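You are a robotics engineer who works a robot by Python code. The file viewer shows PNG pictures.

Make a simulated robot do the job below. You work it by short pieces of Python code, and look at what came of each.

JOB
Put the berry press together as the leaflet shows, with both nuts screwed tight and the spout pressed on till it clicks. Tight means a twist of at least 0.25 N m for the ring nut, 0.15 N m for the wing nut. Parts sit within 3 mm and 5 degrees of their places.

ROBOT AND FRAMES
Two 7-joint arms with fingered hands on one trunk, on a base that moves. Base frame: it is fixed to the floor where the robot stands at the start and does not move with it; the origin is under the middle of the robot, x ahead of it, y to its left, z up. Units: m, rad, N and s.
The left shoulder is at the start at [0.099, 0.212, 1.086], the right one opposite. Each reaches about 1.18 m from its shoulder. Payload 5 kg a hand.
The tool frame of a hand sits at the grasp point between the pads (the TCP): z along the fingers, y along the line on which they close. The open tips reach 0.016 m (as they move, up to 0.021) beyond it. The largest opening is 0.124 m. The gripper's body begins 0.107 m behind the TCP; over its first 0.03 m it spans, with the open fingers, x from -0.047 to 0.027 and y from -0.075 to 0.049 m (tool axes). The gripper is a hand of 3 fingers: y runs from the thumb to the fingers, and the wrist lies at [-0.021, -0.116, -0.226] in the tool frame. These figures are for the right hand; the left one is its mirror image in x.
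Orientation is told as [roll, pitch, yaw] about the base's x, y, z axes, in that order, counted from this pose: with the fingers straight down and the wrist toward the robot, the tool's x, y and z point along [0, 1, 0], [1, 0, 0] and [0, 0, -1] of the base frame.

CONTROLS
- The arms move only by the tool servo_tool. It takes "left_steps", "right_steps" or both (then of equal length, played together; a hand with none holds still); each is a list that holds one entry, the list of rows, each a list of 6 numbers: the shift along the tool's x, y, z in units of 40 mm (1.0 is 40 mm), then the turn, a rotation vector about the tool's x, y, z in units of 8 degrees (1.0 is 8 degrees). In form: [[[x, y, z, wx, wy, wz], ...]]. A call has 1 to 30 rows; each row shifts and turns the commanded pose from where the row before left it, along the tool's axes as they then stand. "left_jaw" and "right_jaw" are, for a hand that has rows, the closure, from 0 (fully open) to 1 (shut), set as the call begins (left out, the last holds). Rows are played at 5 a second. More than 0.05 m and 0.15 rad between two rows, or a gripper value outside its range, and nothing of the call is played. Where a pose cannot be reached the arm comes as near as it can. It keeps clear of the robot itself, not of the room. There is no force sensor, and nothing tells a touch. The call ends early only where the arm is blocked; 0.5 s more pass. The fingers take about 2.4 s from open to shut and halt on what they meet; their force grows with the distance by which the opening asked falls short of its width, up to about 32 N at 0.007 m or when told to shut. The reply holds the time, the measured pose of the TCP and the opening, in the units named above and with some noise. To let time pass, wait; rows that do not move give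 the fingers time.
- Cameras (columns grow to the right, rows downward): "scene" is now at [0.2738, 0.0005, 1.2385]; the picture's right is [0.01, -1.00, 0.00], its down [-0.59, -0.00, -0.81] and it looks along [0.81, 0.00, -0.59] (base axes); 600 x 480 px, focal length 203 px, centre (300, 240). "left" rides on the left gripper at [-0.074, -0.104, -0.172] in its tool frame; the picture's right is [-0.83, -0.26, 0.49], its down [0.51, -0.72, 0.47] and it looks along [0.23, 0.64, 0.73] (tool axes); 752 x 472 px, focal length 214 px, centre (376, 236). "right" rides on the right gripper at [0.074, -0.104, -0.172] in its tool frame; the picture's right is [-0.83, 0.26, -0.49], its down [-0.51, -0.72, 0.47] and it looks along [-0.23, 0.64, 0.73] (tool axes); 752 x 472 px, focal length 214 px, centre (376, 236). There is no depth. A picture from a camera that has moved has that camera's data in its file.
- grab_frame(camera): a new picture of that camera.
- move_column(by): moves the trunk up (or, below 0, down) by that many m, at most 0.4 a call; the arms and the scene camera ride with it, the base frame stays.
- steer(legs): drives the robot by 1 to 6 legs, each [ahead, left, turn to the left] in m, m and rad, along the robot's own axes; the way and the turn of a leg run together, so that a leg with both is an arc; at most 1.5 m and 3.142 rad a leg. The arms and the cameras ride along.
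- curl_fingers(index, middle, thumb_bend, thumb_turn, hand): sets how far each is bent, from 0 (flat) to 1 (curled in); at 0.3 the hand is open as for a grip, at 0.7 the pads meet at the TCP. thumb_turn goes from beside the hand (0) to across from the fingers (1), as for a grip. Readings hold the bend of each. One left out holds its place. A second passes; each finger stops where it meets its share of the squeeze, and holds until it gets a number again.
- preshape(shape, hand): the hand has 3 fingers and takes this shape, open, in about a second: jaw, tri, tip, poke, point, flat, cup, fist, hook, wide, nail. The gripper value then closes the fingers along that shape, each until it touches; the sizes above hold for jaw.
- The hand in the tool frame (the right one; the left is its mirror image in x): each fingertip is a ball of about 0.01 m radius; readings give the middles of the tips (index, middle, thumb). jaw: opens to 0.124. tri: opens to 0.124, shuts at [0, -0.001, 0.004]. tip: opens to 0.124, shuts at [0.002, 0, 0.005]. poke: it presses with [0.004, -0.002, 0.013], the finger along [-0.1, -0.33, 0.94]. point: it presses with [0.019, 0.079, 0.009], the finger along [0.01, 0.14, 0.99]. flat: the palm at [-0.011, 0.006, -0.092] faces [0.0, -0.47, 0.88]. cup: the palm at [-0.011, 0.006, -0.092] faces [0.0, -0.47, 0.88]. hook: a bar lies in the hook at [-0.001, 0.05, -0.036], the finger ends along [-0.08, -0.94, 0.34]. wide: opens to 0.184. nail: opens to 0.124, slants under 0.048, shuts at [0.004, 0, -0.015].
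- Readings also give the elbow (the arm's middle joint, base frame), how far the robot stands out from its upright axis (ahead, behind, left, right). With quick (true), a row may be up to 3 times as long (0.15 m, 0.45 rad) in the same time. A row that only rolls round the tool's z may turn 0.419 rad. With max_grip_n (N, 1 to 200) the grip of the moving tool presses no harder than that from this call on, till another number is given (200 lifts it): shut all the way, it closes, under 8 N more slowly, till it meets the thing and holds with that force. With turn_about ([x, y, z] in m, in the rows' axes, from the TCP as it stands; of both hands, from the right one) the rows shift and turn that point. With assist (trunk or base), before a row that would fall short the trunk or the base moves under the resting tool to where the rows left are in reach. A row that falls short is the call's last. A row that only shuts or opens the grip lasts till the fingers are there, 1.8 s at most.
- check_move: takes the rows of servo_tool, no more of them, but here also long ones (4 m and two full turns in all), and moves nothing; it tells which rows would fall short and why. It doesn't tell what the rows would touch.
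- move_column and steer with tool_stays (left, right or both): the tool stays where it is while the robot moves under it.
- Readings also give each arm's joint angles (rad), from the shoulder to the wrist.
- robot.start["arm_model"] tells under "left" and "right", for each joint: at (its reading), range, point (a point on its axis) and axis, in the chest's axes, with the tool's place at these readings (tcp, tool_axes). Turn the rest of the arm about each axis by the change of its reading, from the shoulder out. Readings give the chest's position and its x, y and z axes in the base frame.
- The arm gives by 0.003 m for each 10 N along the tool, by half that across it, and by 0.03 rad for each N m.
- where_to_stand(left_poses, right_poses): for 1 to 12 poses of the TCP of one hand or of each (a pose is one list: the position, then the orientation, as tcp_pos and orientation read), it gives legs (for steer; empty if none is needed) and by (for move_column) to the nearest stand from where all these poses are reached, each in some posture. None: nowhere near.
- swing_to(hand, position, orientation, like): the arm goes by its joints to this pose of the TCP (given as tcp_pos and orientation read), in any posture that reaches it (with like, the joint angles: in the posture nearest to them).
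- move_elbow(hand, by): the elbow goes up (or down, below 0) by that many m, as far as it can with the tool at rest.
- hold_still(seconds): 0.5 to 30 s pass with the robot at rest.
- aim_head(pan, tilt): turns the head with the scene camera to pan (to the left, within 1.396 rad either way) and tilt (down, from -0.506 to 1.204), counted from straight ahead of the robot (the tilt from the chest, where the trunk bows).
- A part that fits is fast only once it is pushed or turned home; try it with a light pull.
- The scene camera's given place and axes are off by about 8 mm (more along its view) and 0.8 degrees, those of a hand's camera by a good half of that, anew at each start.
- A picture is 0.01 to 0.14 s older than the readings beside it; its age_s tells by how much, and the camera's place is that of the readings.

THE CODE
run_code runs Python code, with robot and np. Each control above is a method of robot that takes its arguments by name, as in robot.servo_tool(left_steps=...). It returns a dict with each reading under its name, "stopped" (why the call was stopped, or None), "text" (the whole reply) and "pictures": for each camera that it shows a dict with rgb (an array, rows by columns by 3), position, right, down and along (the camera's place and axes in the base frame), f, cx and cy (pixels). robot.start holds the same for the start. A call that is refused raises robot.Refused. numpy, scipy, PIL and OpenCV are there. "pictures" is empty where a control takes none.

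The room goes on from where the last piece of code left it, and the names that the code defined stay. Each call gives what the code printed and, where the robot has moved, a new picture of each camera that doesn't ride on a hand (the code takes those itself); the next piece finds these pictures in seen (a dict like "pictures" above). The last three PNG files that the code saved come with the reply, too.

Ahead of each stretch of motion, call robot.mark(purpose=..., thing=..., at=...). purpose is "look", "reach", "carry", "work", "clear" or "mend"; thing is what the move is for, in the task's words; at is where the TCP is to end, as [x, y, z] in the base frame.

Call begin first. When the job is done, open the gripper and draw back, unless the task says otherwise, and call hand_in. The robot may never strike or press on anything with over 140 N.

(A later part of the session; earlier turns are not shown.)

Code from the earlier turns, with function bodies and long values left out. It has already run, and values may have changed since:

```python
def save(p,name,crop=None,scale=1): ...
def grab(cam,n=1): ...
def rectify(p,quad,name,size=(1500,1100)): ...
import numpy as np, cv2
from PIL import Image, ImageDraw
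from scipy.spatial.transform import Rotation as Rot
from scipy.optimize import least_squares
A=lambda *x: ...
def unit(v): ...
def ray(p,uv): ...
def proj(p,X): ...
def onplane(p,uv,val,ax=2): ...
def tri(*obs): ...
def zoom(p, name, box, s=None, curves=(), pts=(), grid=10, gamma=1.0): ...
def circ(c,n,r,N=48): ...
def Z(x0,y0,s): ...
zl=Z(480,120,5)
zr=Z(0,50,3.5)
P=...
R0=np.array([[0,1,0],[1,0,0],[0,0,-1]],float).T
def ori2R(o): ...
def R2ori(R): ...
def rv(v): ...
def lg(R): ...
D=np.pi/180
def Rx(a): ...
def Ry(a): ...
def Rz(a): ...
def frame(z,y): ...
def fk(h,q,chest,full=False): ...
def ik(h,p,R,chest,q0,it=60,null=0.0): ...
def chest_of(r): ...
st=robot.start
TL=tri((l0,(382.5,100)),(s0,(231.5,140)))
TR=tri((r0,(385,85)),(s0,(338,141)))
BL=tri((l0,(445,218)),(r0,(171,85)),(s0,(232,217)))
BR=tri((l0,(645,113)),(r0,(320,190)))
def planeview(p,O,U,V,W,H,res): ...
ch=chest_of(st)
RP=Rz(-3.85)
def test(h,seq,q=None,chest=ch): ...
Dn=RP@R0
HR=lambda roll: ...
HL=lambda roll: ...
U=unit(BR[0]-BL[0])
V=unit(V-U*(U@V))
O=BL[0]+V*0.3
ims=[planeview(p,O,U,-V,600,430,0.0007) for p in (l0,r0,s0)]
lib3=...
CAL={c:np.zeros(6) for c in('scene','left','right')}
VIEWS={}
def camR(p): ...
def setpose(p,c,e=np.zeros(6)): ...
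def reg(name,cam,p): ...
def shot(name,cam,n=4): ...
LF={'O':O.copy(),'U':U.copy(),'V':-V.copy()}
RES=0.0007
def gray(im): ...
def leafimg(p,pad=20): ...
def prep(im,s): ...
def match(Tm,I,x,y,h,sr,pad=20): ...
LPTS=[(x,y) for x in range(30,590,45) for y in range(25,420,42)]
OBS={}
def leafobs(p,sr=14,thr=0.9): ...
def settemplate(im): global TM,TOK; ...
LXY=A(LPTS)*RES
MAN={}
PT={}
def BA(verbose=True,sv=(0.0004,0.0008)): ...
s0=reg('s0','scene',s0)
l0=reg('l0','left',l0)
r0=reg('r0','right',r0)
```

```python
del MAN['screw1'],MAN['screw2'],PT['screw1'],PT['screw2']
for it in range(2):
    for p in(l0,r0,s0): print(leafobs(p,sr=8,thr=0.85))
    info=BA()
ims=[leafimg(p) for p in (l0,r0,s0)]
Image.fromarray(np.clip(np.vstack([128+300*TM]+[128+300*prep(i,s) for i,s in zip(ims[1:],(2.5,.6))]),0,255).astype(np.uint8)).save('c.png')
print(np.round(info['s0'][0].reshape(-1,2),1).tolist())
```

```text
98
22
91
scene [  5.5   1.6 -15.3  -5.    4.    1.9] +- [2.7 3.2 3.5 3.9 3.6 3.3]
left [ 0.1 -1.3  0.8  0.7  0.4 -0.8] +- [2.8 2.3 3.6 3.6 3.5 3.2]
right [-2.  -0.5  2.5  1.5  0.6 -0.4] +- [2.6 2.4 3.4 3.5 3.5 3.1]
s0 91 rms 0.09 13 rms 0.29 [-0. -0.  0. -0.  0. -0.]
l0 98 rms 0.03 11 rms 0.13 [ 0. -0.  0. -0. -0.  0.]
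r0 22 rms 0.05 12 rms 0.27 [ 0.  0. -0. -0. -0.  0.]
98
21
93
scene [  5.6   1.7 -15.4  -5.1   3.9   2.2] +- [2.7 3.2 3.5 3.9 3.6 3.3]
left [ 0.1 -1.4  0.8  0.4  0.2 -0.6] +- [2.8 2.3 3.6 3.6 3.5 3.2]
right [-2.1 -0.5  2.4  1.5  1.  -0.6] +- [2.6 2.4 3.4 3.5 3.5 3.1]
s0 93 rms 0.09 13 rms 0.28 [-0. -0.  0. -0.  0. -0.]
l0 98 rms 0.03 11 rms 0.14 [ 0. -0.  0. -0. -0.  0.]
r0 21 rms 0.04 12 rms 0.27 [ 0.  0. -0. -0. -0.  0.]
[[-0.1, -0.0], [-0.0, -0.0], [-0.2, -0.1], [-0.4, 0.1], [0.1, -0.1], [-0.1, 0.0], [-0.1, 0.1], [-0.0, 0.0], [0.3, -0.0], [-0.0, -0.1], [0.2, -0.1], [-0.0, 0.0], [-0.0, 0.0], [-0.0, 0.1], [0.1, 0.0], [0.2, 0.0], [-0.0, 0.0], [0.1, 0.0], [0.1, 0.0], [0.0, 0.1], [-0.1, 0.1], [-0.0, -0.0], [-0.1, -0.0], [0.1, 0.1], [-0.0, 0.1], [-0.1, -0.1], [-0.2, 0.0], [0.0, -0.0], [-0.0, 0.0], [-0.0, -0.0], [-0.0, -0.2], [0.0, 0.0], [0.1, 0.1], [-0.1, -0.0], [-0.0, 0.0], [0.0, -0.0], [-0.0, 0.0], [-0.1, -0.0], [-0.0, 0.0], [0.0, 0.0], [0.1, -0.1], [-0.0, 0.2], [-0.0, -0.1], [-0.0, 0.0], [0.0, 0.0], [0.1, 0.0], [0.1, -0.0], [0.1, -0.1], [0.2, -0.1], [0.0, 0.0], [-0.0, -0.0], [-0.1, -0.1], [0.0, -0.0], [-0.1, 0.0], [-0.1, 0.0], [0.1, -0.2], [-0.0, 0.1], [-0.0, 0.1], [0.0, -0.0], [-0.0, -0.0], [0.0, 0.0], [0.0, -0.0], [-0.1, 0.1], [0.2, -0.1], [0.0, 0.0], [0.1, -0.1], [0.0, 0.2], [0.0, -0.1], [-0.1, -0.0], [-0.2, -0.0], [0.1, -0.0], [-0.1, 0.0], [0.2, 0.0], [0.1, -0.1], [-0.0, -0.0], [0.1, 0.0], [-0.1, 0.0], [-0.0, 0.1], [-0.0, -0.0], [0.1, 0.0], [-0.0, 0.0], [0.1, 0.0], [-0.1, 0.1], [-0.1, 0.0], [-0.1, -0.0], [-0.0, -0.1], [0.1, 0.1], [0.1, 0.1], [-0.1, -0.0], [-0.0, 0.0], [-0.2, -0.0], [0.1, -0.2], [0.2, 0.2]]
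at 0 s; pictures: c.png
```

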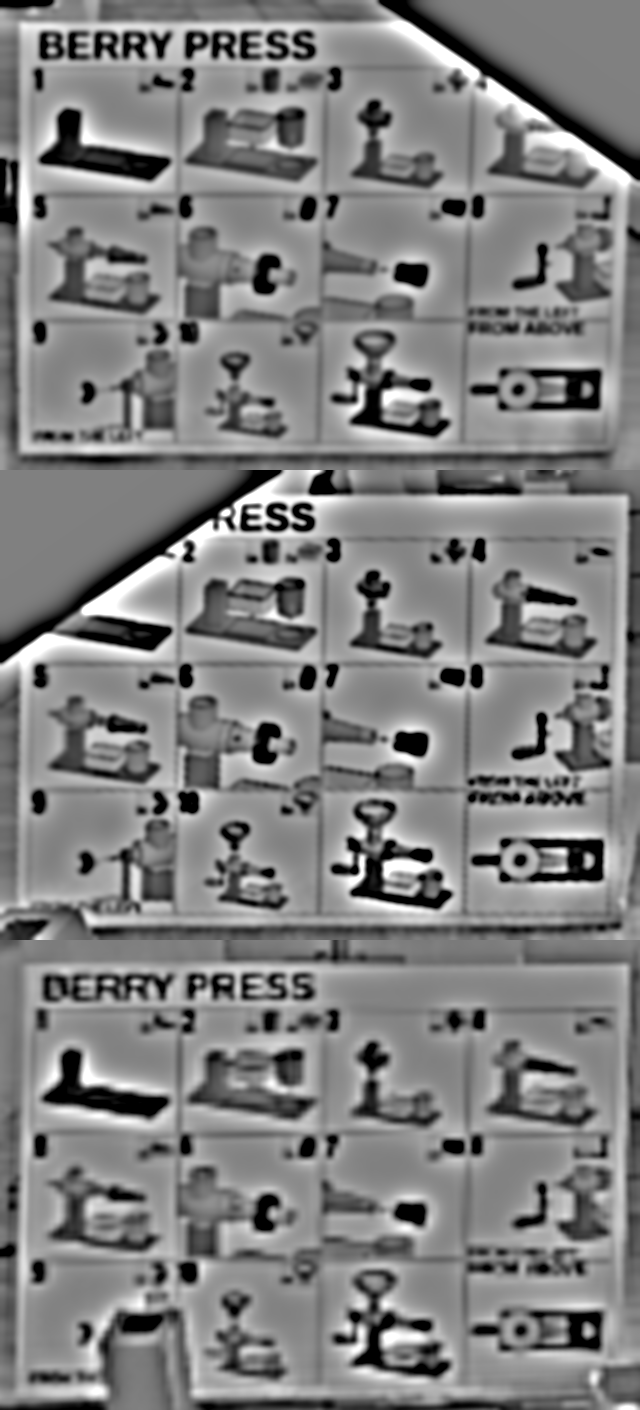

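```python
lib3=lib3.replace("blank=cv2.dilate((im.sum(2)<=0.5).astype(np.uint8),np.ones((25,25)))","blank=cv2.dilate(cv2.erode((im.sum(2)==0).astype(np.uint8),np.ones((9,9))),np.ones((29,29)))")
import re
exec(lib3[lib3.index('def leafobs'):lib3.index('LXY=A')])
for p in(l0,r0,s0): print(leafobs(p,sr=8,thr=0.85))
info=BA()
lib4=r'''
def samp(img,uv):
    sh=uv.shape[:-1]; u=(uv.reshape(-1,1,2)-.5).astype(np.float32)
    return cv2.remap(img,u[...,0],u[...,1],cv2.INTER_CUBIC,borderMode=cv2.BORDER_REPLICATE).reshape(*sh,-1)
def seg(a,b,n=12,m=0.08): t=np.linspace(m,1-m,n)[:,None]; return A(a)*(1-t)+A(b)*t
def arc(c,R,r,a0=0,a1=360,n=36):
    t=np.linspace(a0,a1,n)*D; return A(c)+r*(np.outer(np.cos(t),R[:,0])+np.outer(np.sin(t),R[:,1]))
def sil(p,c0,r0,c1,r1,side,n=10,m=0.1):
    # silhouette line of a cone frustum seen from camera p
    ax=A(c1)-A(c0);Ln=np.linalg.norm(ax);ax=ax/Ln;d=p['position']-A(c0);h=d@ax;e=d-h*ax;rho=np.linalg.norm(e);e/=rho;g=np.cross(ax,e)
    cs=np.clip((r0+(r1-r0)*h/Ln)/rho,-1,1);w=cs*e+side*np.sqrt(1-cs*cs)*g
    return seg(A(c0)+r0*w,A(c1)+r1*w,n,m)
def facing(p,c,n,r,half=80,N=20,back=False):
    n=unit(n);d=p['position']-A(c);e=unit(d-(d@n)*n)*(-1 if back else 1);return arc(c,np.stack([e,np.cross(n,e),n],1),r,-half,half,N)
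def efit(model,x0,views,sig=None,rng=(3,2,1.5,1.2),chan=None,gmin=6,show=True,fixed=()):
    # model(x,p)-> list of curves (Nx3) or (curve,colourvector); colourvector c: edge where c.rgb has its steepest change
    names=list(x0); free=[k for k in names if k not in fixed]; x=dict(x0); xs=A([x0[k] for k in free])
    def cur(x,p): return [(c if isinstance(c,tuple) else (c,chan)) for c in model(x,p)]
    for R_ in rng:
        T=[]
        for p in views:
            img=cv2.GaussianBlur(p['rgb'],(0,0),0.5);rows=[]
            for c,cv in cur(x,p):
                uv=proj(p,c);t=np.gradient(uv,axis=0);t/=np.linalg.norm(t,axis=1)[:,None]+1e-12;n=np.c_[-t[:,1],t[:,0]]
                s=np.arange(-R_-.5,R_+.51,.125);I=sum(samp(img,uv[:,None]+s[None,:,None]*n[:,None]+k*t[:,None]) for k in(-.8,0,.8))/3
                G=I[:,8:]-I[:,:-8];s=s[4:-4]
                g=np.linalg.norm(G,axis=2)/1.7 if cv is None else np.abs(G@A(cv))
                g2=g*np.exp(-.25*(s/R_)**2);j=g2.argmax(1);gm=g[np.arange(len(j)),j]
                off=np.array([np.sum(s[max(0,k-4):k+5]*gg[max(0,k-4):k+5]**4)/(np.sum(gg[max(0,k-4):k+5]**4)+1e-9) for k,gg in zip(j,g)])
                ok=(gm>gmin)&(j>0)&(j<len(s)-1)&(uv[:,0]>2)&(uv[:,1]>2)&(uv[:,0]<2*p['cx']-2)&(uv[:,1]<2*p['cy']-2)
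                rows.append((uv+off[:,None]*n,n,ok))
            T.append(rows)
        def f(v):
            xx=dict(x);xx.update(zip(free,v));r=[]
            for p,rows in zip(views,T):
                for (c,_),(q,n,ok) in zip(cur(xx,p),rows): r.append((((proj(p,c)-q)*n).sum(1))[ok]*(0.6 if p['cam']=='scene' else 1))
            if sig: r.append(A([0.3*(xx[k]-x0[k])/s for k,s in sig.items() if k in free]))
            return np.concatenate(r)
        o=least_squares(f,A([x[k] for k in free]),loss='soft_l1',f_scale=0.25,x_scale='jac');x.update(zip(free,o.x))
    try: sd=0.3*np.sqrt(np.diag(np.linalg.inv(o.jac.T@o.jac)))
    except: sd=np.zeros(len(free))
    if show: print(' '.join('%s=%.4f(%.4f)'%(k,x[k],s) for k,s in zip(free,sd)),'| n',len(o.fun),'med %.2f'%np.median(np.abs(o.fun)))
    return x
def overlay(model,x,views,name,size=650,m=8,gamma=0.75):
    ims=[]
    for p in views:
        cs=[c[0] if isinstance(c,tuple) else c for c in model(x,p)]
        uv=proj(p,np.vstack(cs));lo=uv.min(0)-m;hi=uv.max(0)+m;c=(lo+hi)/2;h=(hi-lo).max()/2
        x0,y0=np.round(c-h).astype(int);w=int(2*h)+1;s=size/w
        a=255*(np.clip(p['rgb'],0,255)/255)**gamma
        im=Image.fromarray(a.astype(np.uint8)).crop((x0,y0,x0+w,y0+w)).resize((size,size),Image.BICUBIC);d=ImageDraw.Draw(im)
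        for c in cs:
            for u,v in (proj(p,c)-[x0,y0])*s: d.ellipse([u-1.2,v-1.2,u+1.2,v+1.2],fill=(0,255,255))
        d.text((3,3),'%s x0=%d y0=%d s=%.2f'%(p['name'],x0,y0,s),fill=(255,255,0));ims.append(np.asarray(im))
    if len(ims)>2:
        k=(len(ims)+1)//2; ims+= [ims[0]*0]*(2*k-len(ims)); out=np.vstack([np.hstack(ims[:k]),np.hstack(ims[k:])])
    else: out=np.hstack(ims)
    Image.fromarray(out).save(name)
def rect(c,R,a,b,n=12,m=0.1):
    P=[A(c)+R@A(i*a,j*b,0) for i,j in((-1,-1),(1,-1),(1,1),(-1,1))]
    return [seg(P[i],P[(i+1)%4],n,m) for i in range(4)]   # right side, far, left, near
I3=np.eye(3); EZ=A(0,0,1)
'''
open('lib4.py','w').write(lib4); exec(lib4)
def mbase(x,p):
    R=Rz(x['yaw']);c=A(x['x'],x['y'],x['z']);col=c+R@A(0,x['cy'],0);col[2]=x['cz']
    e=rect(c,R,x['a'],x['b'],20)
    out=[e[0],e[1][:11],e[2][5:] if p['name']=='l0' else e[2][12:],e[3]]
    out+=rect(col,R,x['ca'],x['cb'],8,.15)+rect(col,R,x['sa'],x['sb'],6,.2)
    return out
xb=efit(mbase,dict(x=.864,y=.066,z=.849,yaw=-3.85,a=.055,b=.135,cy=.092,cz=.944,ca=.02,cb=.018,sa=.012,sb=.009),[l0,r0],chan=(1,-.5,-.5))
overlay(mbase,xb,[l0,r0],'a.png',size=750)
def mtray(x,p):
    R=Rz(x['yaw']);c=A(x['x'],x['y'],x['z']);e=rect(c,R,x['a'],x['b'],12,.15);b=rect(A(x['x'],x['y'],.840),R,x['a2'],x['b2'],12,.15)
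    return [e[0],e[1],e[2],b[3]] if p['cam']!='scene' else [e[0],e[1],b[2],b[3]]
xt=efit(mtray,dict(x=.69,y=-.222,z=.876,yaw=-3.85,a=.044,b=.047,a2=.044,b2=.047),[r0,s0],sig=dict(a2=.001,b2=.001))
overlay(mtray,xt,[r0,s0],'b.png')
def mcup(x,p):
    t=A(x['x'],x['y'],x['z']);b=A(x['x'],x['y'],.840)
    return [facing(p,t,EZ,x['r'],back=True),facing(p,b,EZ,x['rb'],70),sil(p,b,x['rb'],t,x['r'],1),sil(p,b,x['rb'],t,x['r'],-1)]
xc=efit(mcup,dict(x=.8456,y=-.1265,z=.908,r=.029,rb=.028),[r0,s0,l0],chan=(.5,.5,-1))
overlay(mcup,xc,[r0,s0,l0],'c.png',size=500)
```

```text
98
83
93
scene [  6.    1.7 -15.4  -5.4   3.7   2.1] +- [2.7 3.2 3.5 3.8 3.6 3.2]
left [ 0.1 -1.6  1.  -0.   0.1 -0.7] +- [2.8 2.3 3.6 3.5 3.4 3.1]
right [-2.1 -0.2  2.4  1.6  1.6 -0.5] +- [2.6 2.4 3.4 3.4 3.4 3.1]
s0 93 rms 0.10 13 rms 0.29 [-0.  -0.   0.  -0.   0.1 -0. ]
l0 98 rms 0.03 11 rms 0.15 [ 0. -0.  0. -0. -0.  0.]
r0 83 rms 0.05 12 rms 0.26 [ 0.  0. -0. -0. -0.  0.]
x=0.8646(0.0001) y=0.0648(0.0001) z=0.8478(0.0002) yaw=-4.7330(0.0774) a=0.0548(0.0002) b=0.1349(0.0001) cy=0.0914(0.0001) cz=0.9442(0.0001) ca=0.0176(0.0002) cb=0.0145(0.0001) sa=0.0174(0.0002) sb=0.0145(0.0001) | n 226 med 0.17
x=0.6950(0.0010) y=-0.2245(0.0001) z=0.8816(0.0007) yaw=-3.1943(0.2634) a=0.0375(0.0011) b=0.0457(0.0002) a2=0.0440(0.0010) b2=0.0439(0.0005) | n 97 med 0.07
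x=0.8435(0.0001) y=-0.1293(0.0001) z=0.9094(0.0003) r=0.0304(0.0002) rb=0.0259(0.0001) | n 151 med 0.13
at 0 s; pictures: a.png, b.png, c.png
```

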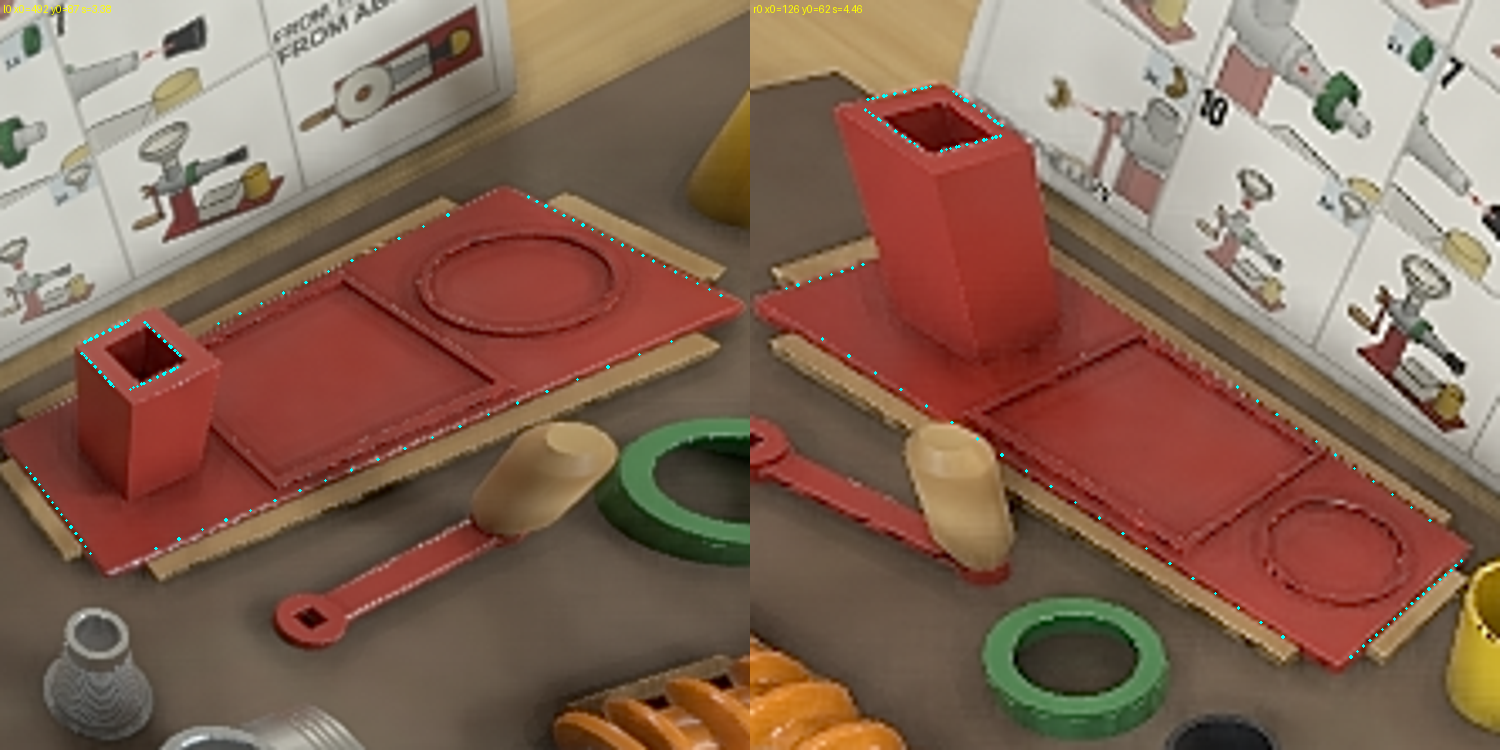

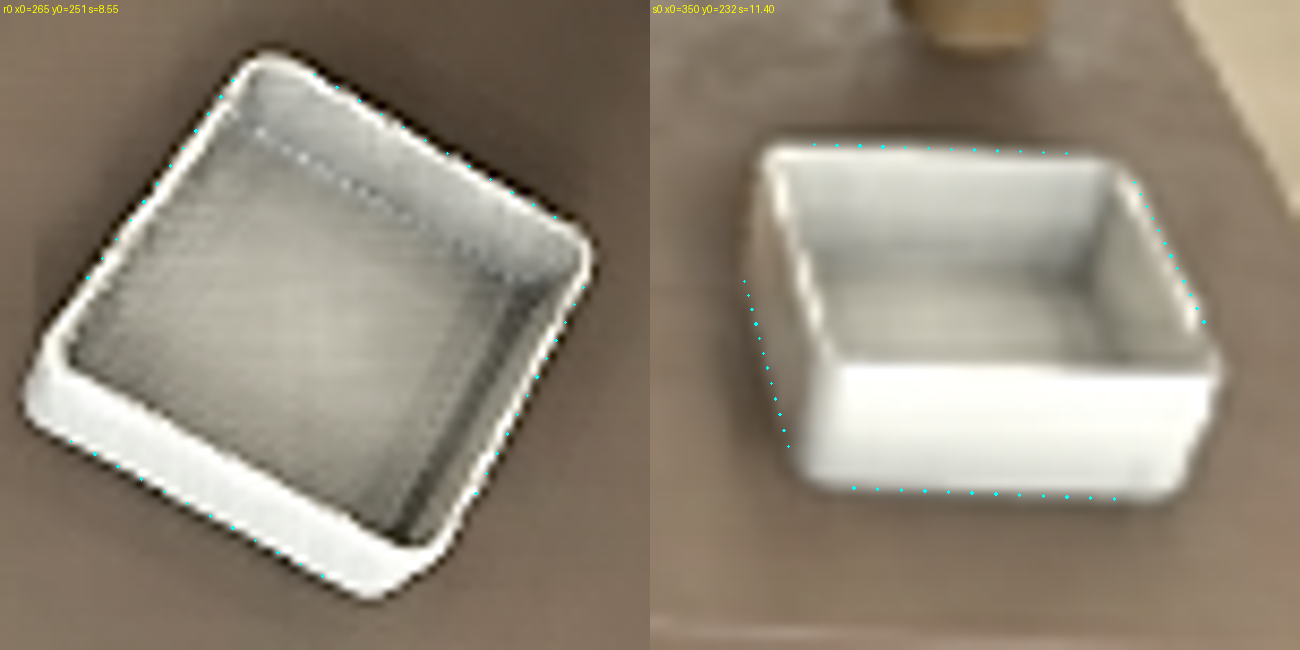

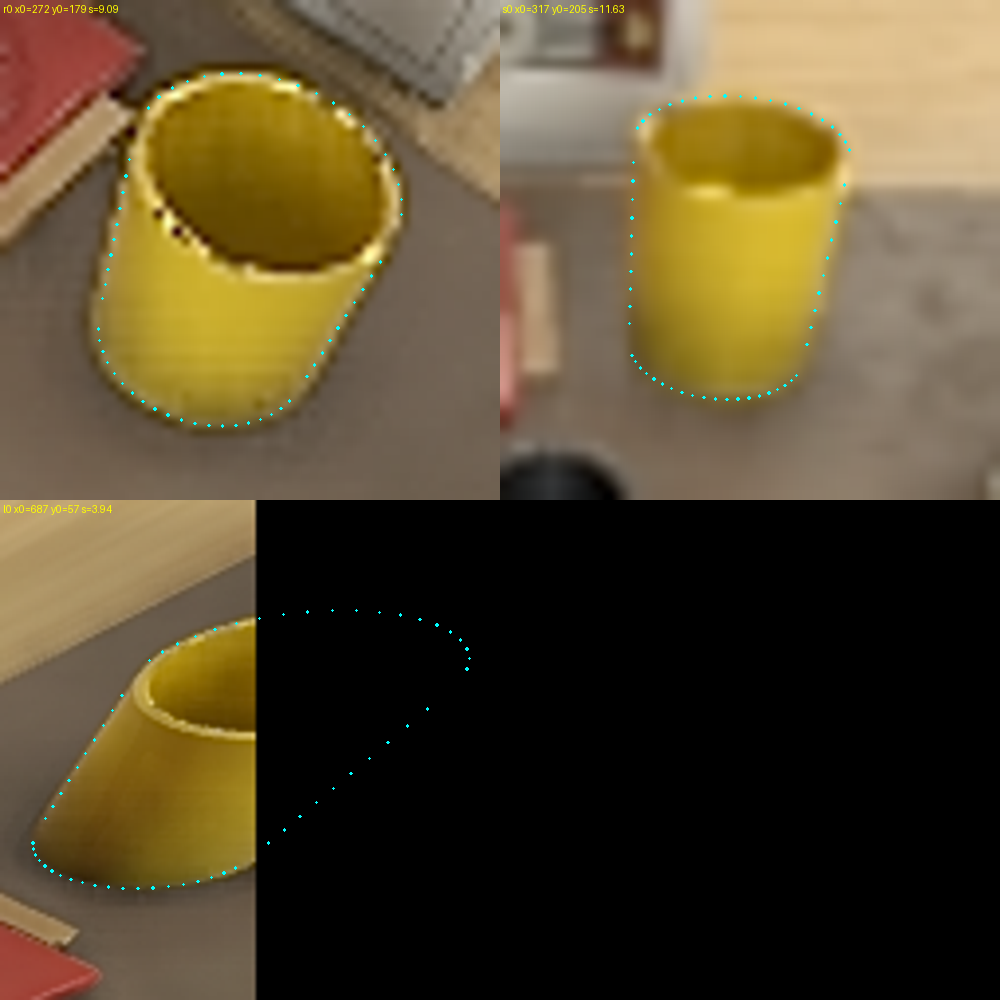

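```python
lib5=r'''
CMD={h:[A(st[h+'_tcp_pos']),ori2R(st[h+'_orientation'])] for h in('left','right')}
MOUNT={}
for h,p in(('left',l0),('right',r0)):
    T,R=CMD[h]; MOUNT[h]=(R.T@(p['p0']-T),R.T@p['R0'])
def tcp_of(p):
    m,Rm=MOUNT[p['cam']];R=p['R0']@Rm.T;return p['p0']-R@m,R
def meas(h):
    p=robot.grab_frame(camera=h)['pictures'][h];return tcp_of(dict(cam=h,p0=A(p['position']),R0=camR(p)))
LAST={'r':st}
def path(h,wps,v=0.2,w=0.65,blend=0.5,start=None):
    p,R=CMD[h] if start is None else start;dt=0.01;Ps=[p];Qs=[Rot.from_matrix(R).as_quat()]
    for wp in wps:
        p1=p if wp[0] is None else A(wp[0]);R1=R if wp[1] is None else wp[1];vv=wp[2] if len(wp)>2 else v
        d=lg(R1@R.T);n=max(1,int(np.ceil(max(np.linalg.norm(p1-p)/vv,np.linalg.norm(d)/w)/dt)))
        if len(wp)>3: n=max(n,int(wp[3]/dt))
        for t in np.arange(1,n+1)/n:
            q=Rot.from_matrix(rv(d*t)@R).as_quat();Ps.append(p+(p1-p)*t);Qs.append(q if q@Qs[-1]>0 else -q)
        p,R=p1,R1
    X=np.c_[A(Ps),A(Qs)];k=max(1,int(blend/dt));X=np.r_[[X[0]]*(k-1),X,[X[-1]]*(k-1)] if k>1 else X
    X=np.stack([np.convolve(X[:,i],np.ones(k)/k,'valid') for i in range(7)],1)
    return X
def rows_of(h,X,n,start=None):
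    p,R=CMD[h] if start is None else start;rows=[];t=np.linspace(0,len(X)-1,n+1)[1:]
    for s in t:
        x=A([np.interp(s,np.arange(len(X)),X[:,i]) for i in range(7)]);R1=Rot.from_quat(x[3:]).as_matrix()
        rows.append(np.r_[R.T@(x[:3]-p)/0.04,lg(R.T@R1)/(8*D)].tolist());p,R=x[:3],R1
    return rows,[p,R]
def report(r,hs):
    LAST['r']=r
    if r['stopped']: print('STOPPED',r['stopped'])
    for h in hs:
        T,R=meas(h);print(h,'tcp',T,'err mm',np.round((T-CMD[h][0])*1000,1),'deg',np.round(lg(R@CMD[h][1].T)/D,2),'w',r[h+'_gripper_width'],'elbow',np.round(r[h+'_elbow'],2),'q',np.round(r[h+'_joint angles'],2),'t',r['clock'])
def go(left=None,right=None,lj=None,rj=None,check=False,v=0.2,w=0.65,blend=0.5,hold=0,quiet=False,**kw):
    W={h:x for h,x in(('left',left),('right',right)) if x is not None}
    X={h:path(h,x,v,w,blend if len(x) else 0) for h,x in W.items()};n=max(1,max(int(np.ceil((len(x)-1)*0.01/0.2)) for x in X.values()))
    RW={h:rows_of(h,X[h],n) for h in W};rows={h:RW[h][0]+[[0.]*6]*hold for h in W};n+=hold
    if check:
        if n>30: rows={h:rows_of(h,X[h],30)[0] for h in W}
        print(n,'rows:',robot.check_move(**{h+'_steps':[rows[h]] for h in W})['text']);return
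    for i in range(0,n,30):
        a={h+'_steps':[rows[h][i:i+30]] for h in W};a.update(kw)
        if i==0:
            if lj is not None:a['left_jaw']=lj
            if rj is not None:a['right_jaw']=rj
        r=robot.servo_tool(**a)
        if r['stopped']: break
    for h in W: CMD[h]=RW[h][1]
    if not quiet or r['stopped']: report(r,W)
    LAST['r']=r
    if r['stopped']: print(r['text']); raise RuntimeError('stopped')
    return r
def mark(purpose,thing,at): robot.mark(purpose=purpose,thing=thing,at=[float(a) for a in at])
'''
open('lib5.py','w').write(lib5); exec(lib5)
print(MOUNT)
for k,a,b in [('cFL',(172,353),(592,108)),('cFR',(286,292),(661,152)),('cNR',(387,370),(588,178)),('cNL',(258,432),(508,128)),('sFL',(216,352),(586,122)),('sFR',(277,318),(627,146)),('sNR',(335,370),(583,163)),('sNL',(268,403),(541,134))]:
    print(k,*tri((l0,zl(*a)),(r0,zr(*b))))
RT=Rz(-3.3)@R0
wl=[((0.700,0.250,1.03),Rz(-3)@R0)]; wr=[((0.692,-0.2245,0.935),RT)]
go(left=wl,right=wr,check=True)
mark('reach','tray',wr[0][0])
r=go(left=wl,right=wr)
print(r['text'])
l1=shot('l1','left');r1=shot('r1','right')
save(l1,'a.png',None,1.8);save(r1,'b.png',None,1.8)
```

```text
{'left': (array([-0.0733, -0.1033, -0.1697]), array([[-0.8304,  0.506 ,  0.2332],
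       [-0.2604, -0.7225,  0.6405],
       [ 0.4926,  0.4712,  0.7317]])), 'right': (array([ 0.0742, -0.1032, -0.1709]), array([[-0.8288, -0.5087, -0.2329],
       [ 0.2625, -0.7212,  0.6411],
       [-0.4941,  0.4702,  0.7313]]))}
cFL [0.8905 0.1695 0.9432] [-0.1241 -0.3539 -0.2697  0.3003]
cFR [0.8884 0.1333 0.9449] [-0.1734 -0.4853 -0.3892  0.4323]
cNR [0.8464 0.134  0.9445] [-0.0663 -0.2052 -0.1618  0.182 ]
cNL [0.848  0.1713 0.9441] [ 0.0706  0.2233  0.1665 -0.1877]
sFL [0.8796 0.1619 0.9452] [ 0.1416  0.4106  0.3152 -0.3517]
sFR [0.8797 0.1422 0.9457] [ 0.0568  0.1625  0.1283 -0.1429]
sNR [0.8545 0.143  0.9438] [ 0.0282  0.086   0.0671 -0.0754]
sNL [0.8553 0.163  0.9445] [ 0.0071  0.0219  0.0166 -0.0187]
8 rows: every row is in reach
left fingertips at the last pose, as now bent (base frame): [[0.771, 0.238, 1.025], [0.772, 0.263, 1.024], [0.629, 0.254, 1.027]]
right fingertips at the last pose, as now bent (base frame): [[0.764, -0.22, 0.93], [0.763, -0.245, 0.929], [0.62, -0.221, 0.932]]
left tcp [0.6984 0.2498 1.03  ] err mm [-1.6 -0.2 -0. ] deg [-0.11  0.21  0.1 ] w 0.1237 elbow [0.39 0.59 1.01] q [ 1.84  0.95 -0.7   2.1   1.12 -1.77  0.83] t 2.1
right tcp [ 0.6919 -0.224   0.935 ] err mm [-0.1  0.5 -0. ] deg [-0.11 -0.09  0.16] w 0.1237 elbow [ 0.37 -0.6   1.  ] q [ 1.8   0.99 -0.91  2.2  -2.16  1.67 -2.1 ] t 2.1
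clock: 2.1
left_tcp_pos: [0.6992, 0.2505, 1.0295]
left_orientation: [-0.002, 0.004, -0.047]
left_gripper_width: 0.1237
left_shape: jaw
left_bend: [0.3, 0.3, 0.3, 0.97]
left_fingertips: [[-0.0082, 0.0705, 0.0044], [0.0162, 0.0717, 0.0053], [-0.0002, -0.0724, 0.0022]]
left_joint angles: [1.841, 0.946, -0.705, 2.105, 1.121, -1.772, 0.827]
left_elbow: [0.3895, 0.5865, 1.0051]
right_tcp_pos: [0.6922, -0.2243, 0.9337]
right_orientation: [-0.006, -0.002, -0.053]
right_gripper_width: 0.1237
right_shape: jaw
right_bend: [0.3, 0.3, 0.3, 0.97]
right_fingertips: [[0.009, 0.0715, 0.0042], [-0.0157, 0.0722, 0.0051], [0.0003, -0.0723, 0.0015]]
right_joint angles: [1.801, 0.986, -0.909, 2.199, -2.164, 1.67, -2.096]
right_elbow: [0.3715, -0.5967, 0.9961]
left joints allow a turn about the tool's z of: [3.665, -2.269]
right joints allow a turn about the tool's z of: [5.236, -0.698]
trunk travel left (down, up): [-0.275, 0.288]
robot x, y, heading: [-0.0005, 0.0011, 0.0]
stands out: [0.796, 0.297, 0.681, 0.686]
chest position: [0.0841, -0.0004, 1.0974]
chest axes: [[0.8065, 0.0001, -0.5912], [0.0, 1.0, 0.0001], [0.5912, 0.0, 0.8065]]
head pan, tilt: [0.007, 0.628]
at 2 s; pictures: scene, a.png, b.png
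```

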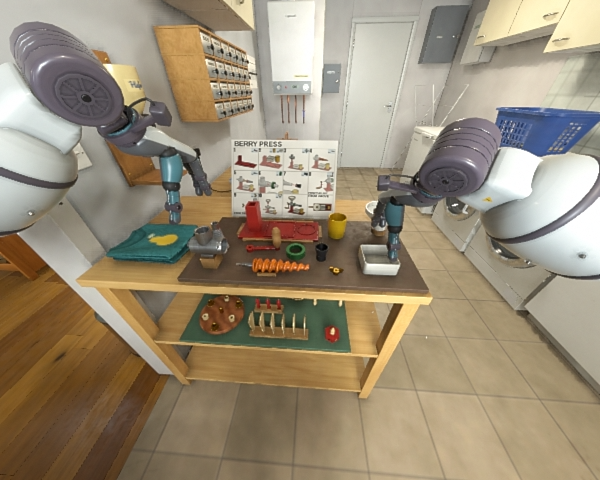

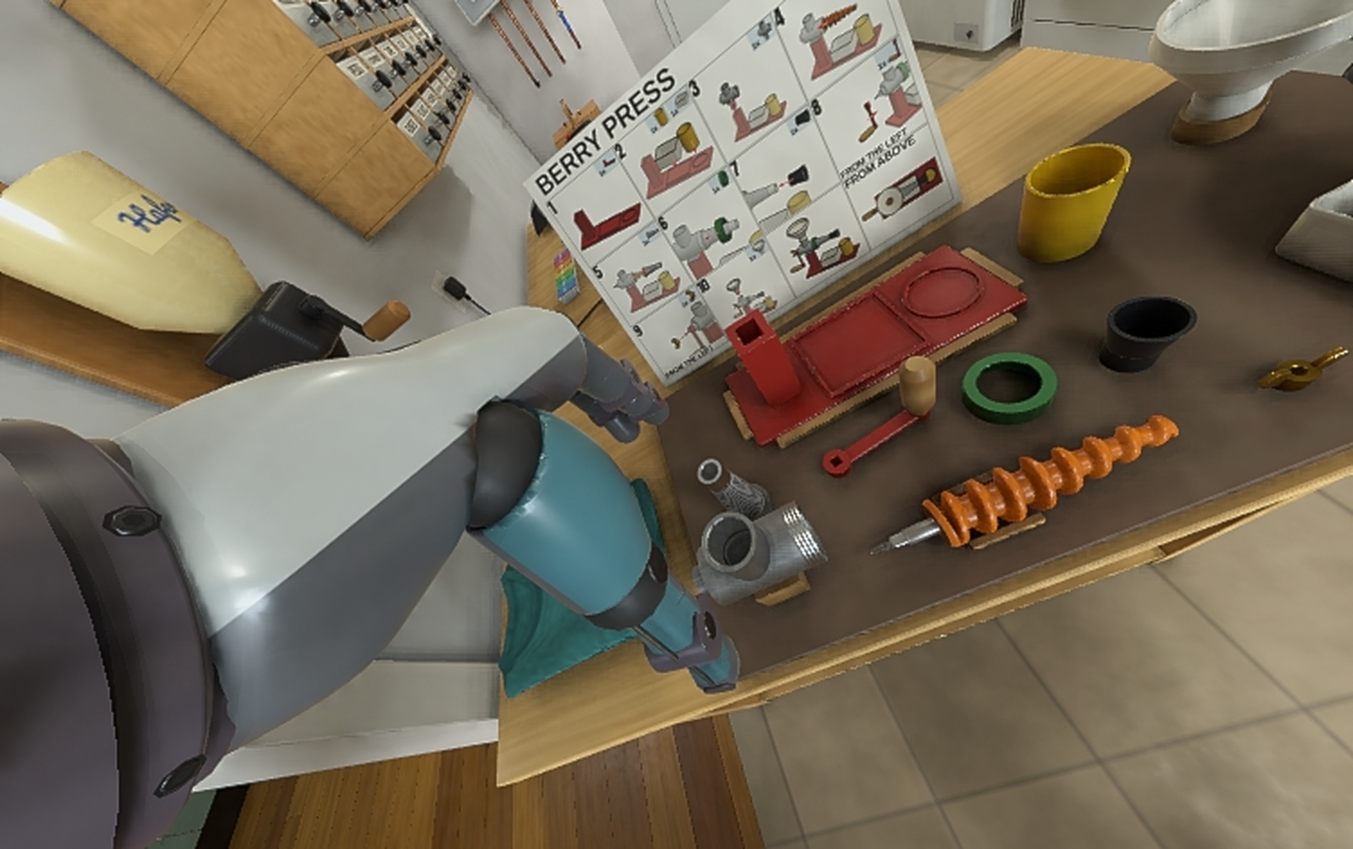

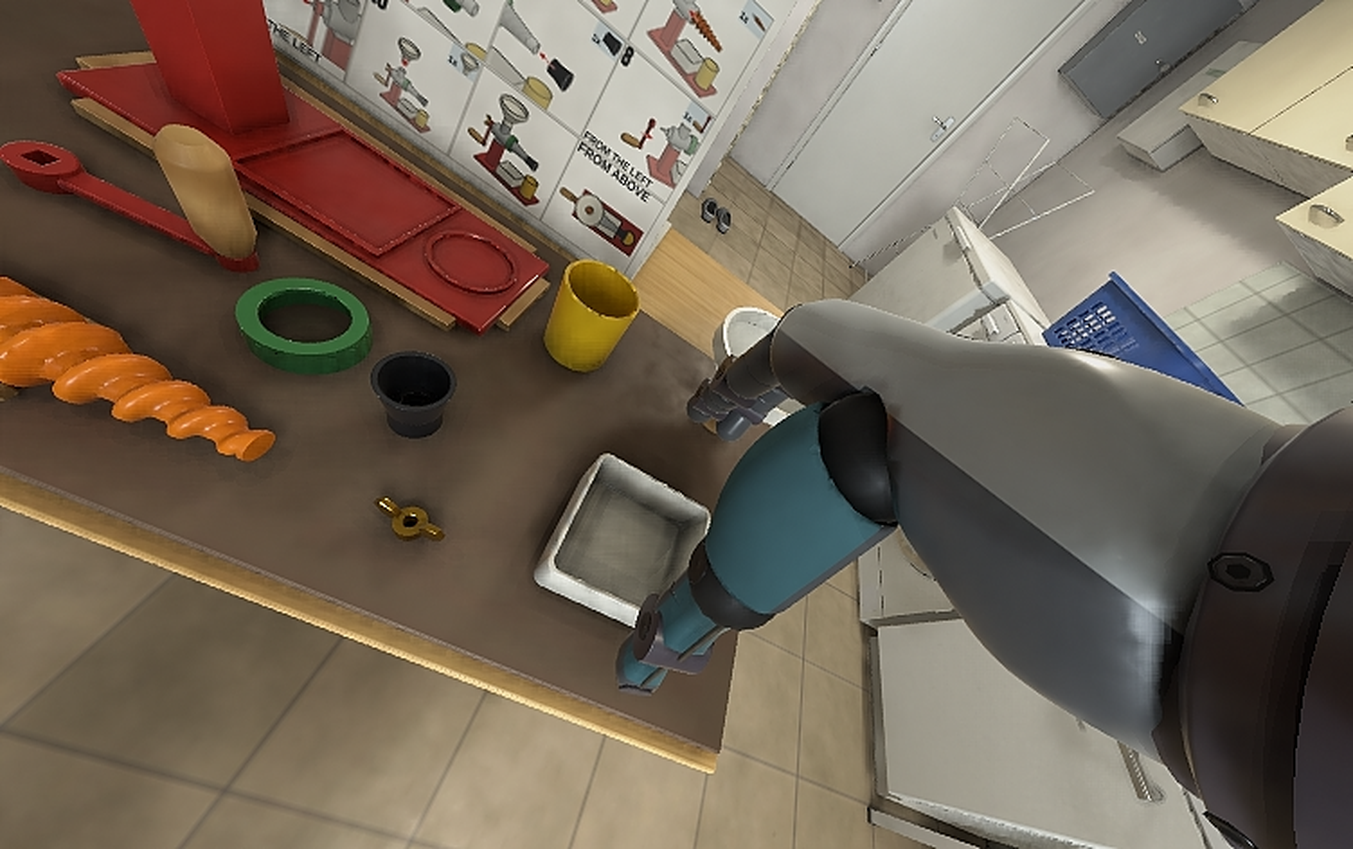

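```python
MOUNT['left']=(A(-.0735,-.1033,-.1717),MOUNT['left'][1]);MOUNT['right']=(A(.0735,-.1033,-.1717),MOUNT['right'][1])
for h in CMD: print(meas(h)[0]-CMD[h][0])
s1=shot('s1','scene',6)
for p in(l1,r1,s1): print(leafobs(p,sr=14,thr=0.88))
info=BA()
for p in(l1,r1,s1): print(leafobs(p,sr=8,thr=0.9))
info=BA()
print(LF, np.linalg.norm(LF['U']),np.linalg.norm(LF['V']),LF['U']@LF['V'])
def topview(p,z,x1,y1,W,H,res): return planeview(p,A(x1,y1,z),A(0,-1,0),A(-1,0,0),W,H,res)
def savetop(ps,z,xr,yr,name,res=0.00025,gamma=0.75,stack='v',curves=()):
    out=[]
    for p in ps:
        W=int((yr[1]-yr[0])/res);H=int((xr[1]-xr[0])/res)
        im=Image.fromarray((255*(np.clip(topview(p,z,xr[1],yr[1],W,H,res),0,255)/255)**gamma).astype(np.uint8));d=ImageDraw.Draw(im)
        for x in np.arange(np.ceil(xr[0]*100),xr[1]*100):
            d.text((2,(xr[1]-x/100)/res-5),'%.2f'%(x/100),fill=(255,255,0))
            for y in np.arange(np.ceil(yr[0]*100),yr[1]*100):
                u,v=(yr[1]-y/100)/res,(xr[1]-x/100)/res; d.rectangle([u-1,v-1,u,v],fill=(0,255,255))
        for y in np.arange(np.ceil(yr[0]*100),yr[1]*100): d.text(((yr[1]-y/100)/res-10,2),'%.2f'%(y/100),fill=(255,255,0))
        for c in curves: d.line([((yr[1]-q[1])/res,(xr[1]-q[0])/res) for q in c],fill=(0,255,0))
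        out.append(np.asarray(im))
    Image.fromarray(np.vstack(out) if stack=='v' else np.hstack(out)).save(name)
savetop([l1,r1,r0],0.850,(0.80,0.925),(-0.08,0.22),'a.png')
savetop([r1,r0],0.877,(0.63,0.76),(-0.29,-0.16),'b.png',res=0.0002,stack='h')
```

```text
[-0.0016  0.     -0.002 ]
[ 0.0001  0.0011 -0.0008]
96
40
91
scene [  5.4   0.9 -15.9  -9.9   1.9   3.9] +- [2.5 2.5 3.2 2.9 2.8 2.5]
left [-0.6 -1.5  1.  -5.2  0.   2. ] +- [2.2 2.1 3.2 2.8 2.2 2.4]
right [-3.4  0.4  3.4 -1.5 -2.   0.1] +- [2.2 2.2 3.1 2.6 2.6 2.5]
s0 93 rms 0.10 13 rms 0.28 [-0.2 -0.   0.1  0.2  0.1  0. ]
l0 98 rms 0.04 11 rms 0.15 [-0.4 -0.3 -0.  -0.6  0.5 -0.7]
r0 83 rms 0.06 12 rms 0.27 [-0.3  0.3  0.4  0.6 -0.4  0.8]
l1 96 rms 0.04 0  [ 0.4  0.3  0.   0.6 -0.4  0.7]
r1 40 rms 0.07 0  [ 0.3 -0.3 -0.4 -0.6  0.5 -0.8]
s1 91 rms 0.09 0  [ 0.2  0.  -0.  -0.2  0.  -0. ]
96
40
89
scene [  5.4   0.8 -15.8 -10.1   1.9   4. ] +- [2.5 2.5 3.2 2.9 2.8 2.5]
left [-0.6 -1.5  1.  -5.2 -0.   2.1] +- [2.2 2.1 3.2 2.8 2.2 2.4]
right [-3.4  0.4  3.4 -1.5 -2.1  0.1] +- [2.2 2.2 3.1 2.6 2.6 2.5]
s0 93 rms 0.10 13 rms 0.28 [-0.2 -0.   0.1  0.2  0.1  0. ]
l0 98 rms 0.04 11 rms 0.14 [-0.4 -0.3 -0.  -0.6  0.5 -0.7]
r0 83 rms 0.06 12 rms 0.27 [-0.3  0.3  0.4  0.7 -0.4  0.8]
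l1 96 rms 0.04 0  [ 0.4  0.3  0.   0.6 -0.4  0.7]
r1 40 rms 0.07 0  [ 0.3 -0.3 -0.4 -0.6  0.5 -0.8]
s1 89 rms 0.09 0  [ 0.2  0.  -0.  -0.1  0.  -0. ]
{'O': array([1.1432, 0.2713, 1.0901]), 'U': array([-0.0652, -0.9866,  0.0015]), 'V': array([-0.4974,  0.0146, -0.8594])} 0.9887264060692843 0.9931224015010899 0.016771581171501997
at 2 s; pictures: a.png, b.png
```

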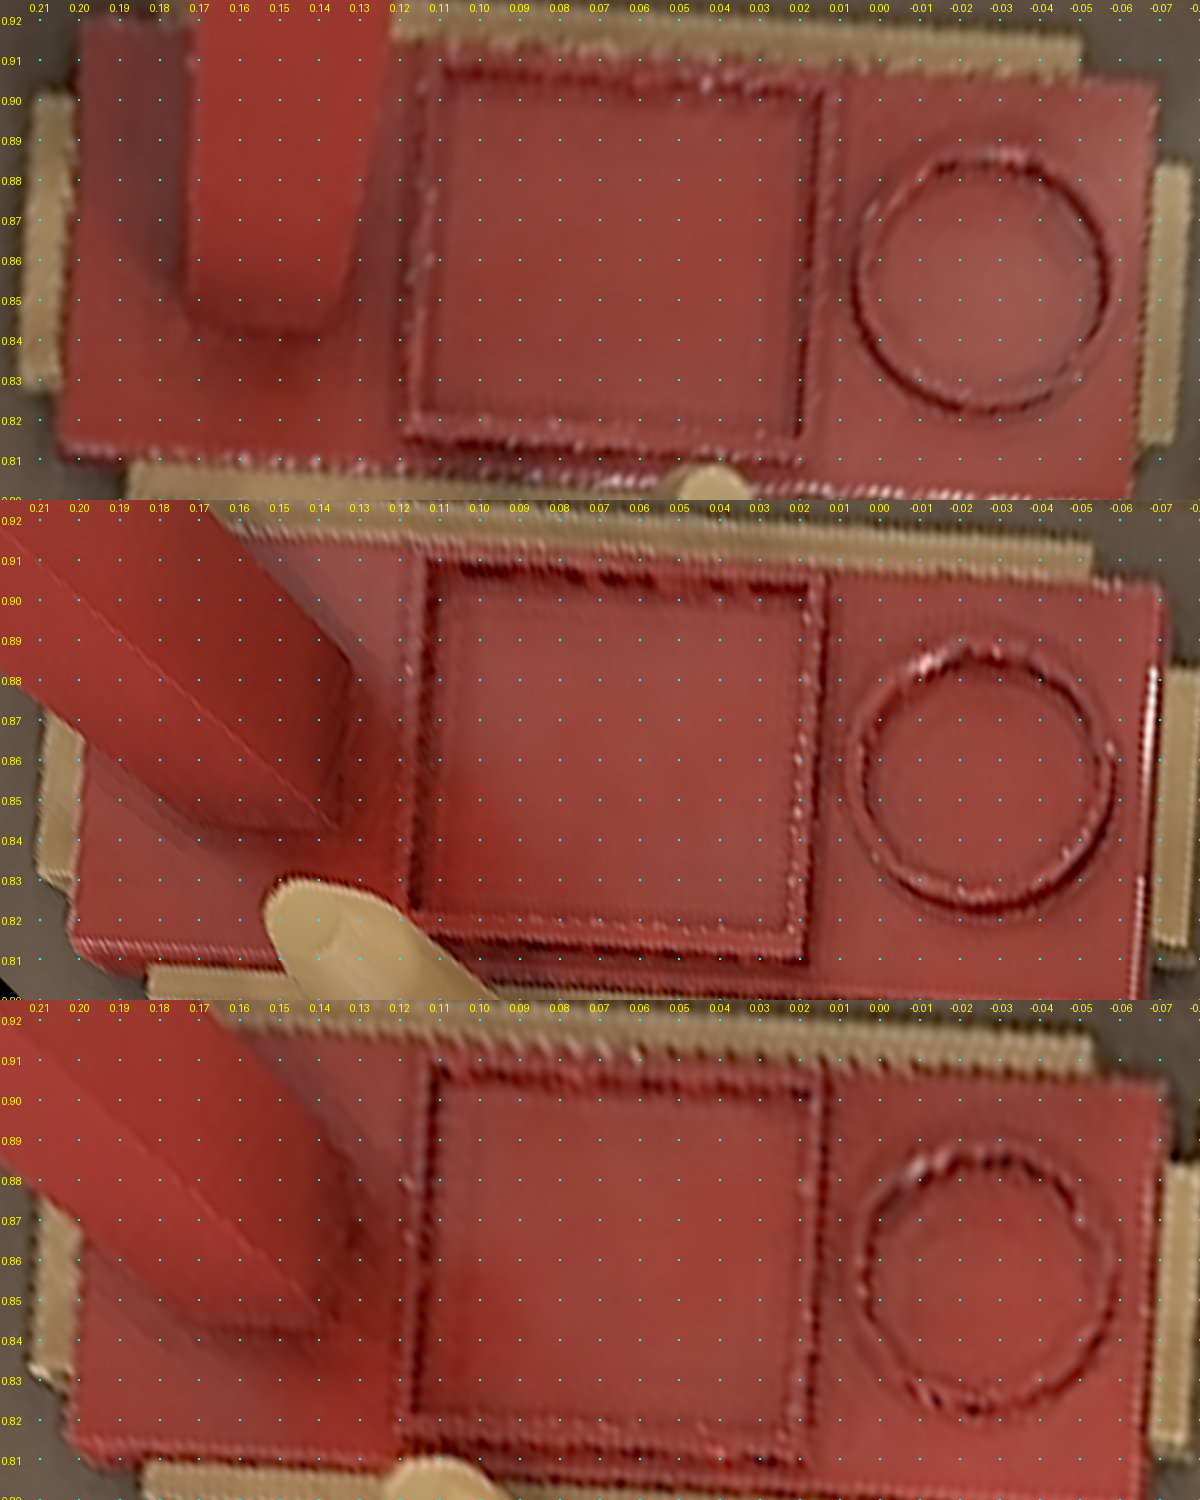

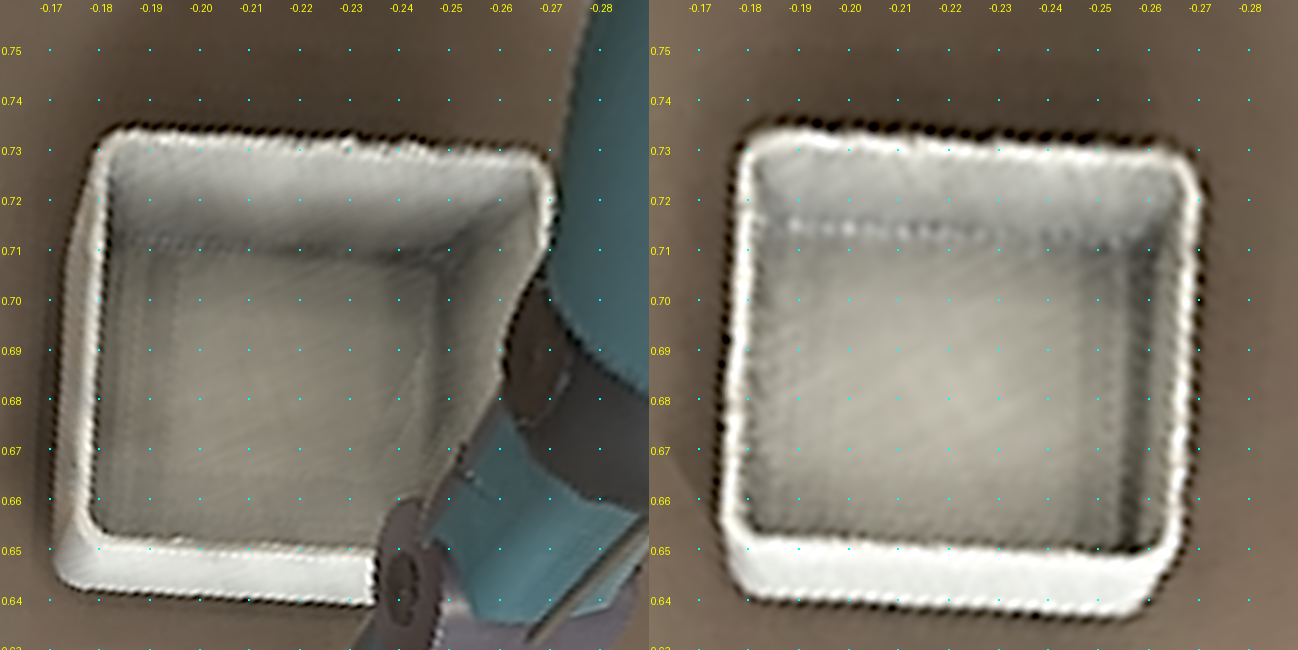

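```python
def mtray(x,p):
    R=Rz(x['yaw']);c=A(x['x'],x['y'],x['z']);e=rect(c,R,x['a'],x['b'],12,.15);b=rect(A(x['x'],x['y'],x['z0']),R,x['a2'],x['b2'],12,.15)
    if p['name']=='r0': return [e[0],e[1],e[2],b[3]]
    if p['name']=='r1': return [e[1],b[2],b[3][:7]]
    return [e[0],e[1],b[2],b[3]]
xt=efit(mtray,dict(x=.6912,y=-.2227,z=.877,z0=.84,yaw=-2.7,a=.0415,b=.046,a2=.0415,b2=.046),[r0,r1,s0],sig=dict(a2=.0005,b2=.0005,a=.0005,z0=.002),rng=(2,1.5,1.2))
def mbase(x,p):
    R=Rz(x['yaw']);c=A(x['x'],x['y'],x['z']);col=c+R@A(0,x['cy'],0);col[2]=x['cz']
    e=rect(c,R,x['a'],x['b'],20);n=p['name'];out=[]
    if n in('l0',): out=[e[0],e[1][:11],e[2],e[3]]
    if n in('l1',): out=[e[0],e[1][:11],e[2],e[3][:9]]
    if n in('r0','r1'): out=[e[1][:12],e[2][12:]]
    if n!='r1':
        q=rect(col,R,x['ca'],x['cb'],8,.15); out+=[q[1]]+([q[2]] if n!='l0' else [])+[(s,(1,0,0)) for s in rect(col,R,x['sa'],x['sb'],6,.2)]
    return out
xb=efit(mbase,dict(x=.8615,y=.067,z=.848,yaw=-3.3,a=.054,b=.135,cy=.086,cz=.944,ca=.021,cb=.0185,sa=.0125,sb=.010),[l0,r0,l1,r1],chan=(1,-.5,-.5),rng=(2,1.5,1.2))
overlay(mbase,xb,[l0,r0,l1,r1],'a.png',size=750)
overlay(mtray,xt,[r0,r1,s0],'b.png',size=500)
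```

```text
x=0.6890(0.0006) y=-0.2222(0.0001) z=0.8799(0.0007) z0=0.8415(0.0007) yaw=-3.1560(0.1794) a=0.0411(0.0006) b=0.0457(0.0001) a2=0.0411(0.0006) b2=0.0457(0.0002) | n 129 med 0.09
x=0.8600(0.0001) y=0.0673(0.0001) z=0.8478(0.0001) yaw=-3.8626(0.0667) a=0.0537(0.0001) b=0.1346(0.0001) cy=0.0863(0.0001) cz=0.9433(0.0001) ca=0.0215(0.0002) cb=0.0186(0.0002) sa=0.0129(0.0001) sb=0.0102(0.0001) | n 282 med 0.09
at 2 s; pictures: a.png, b.png
```

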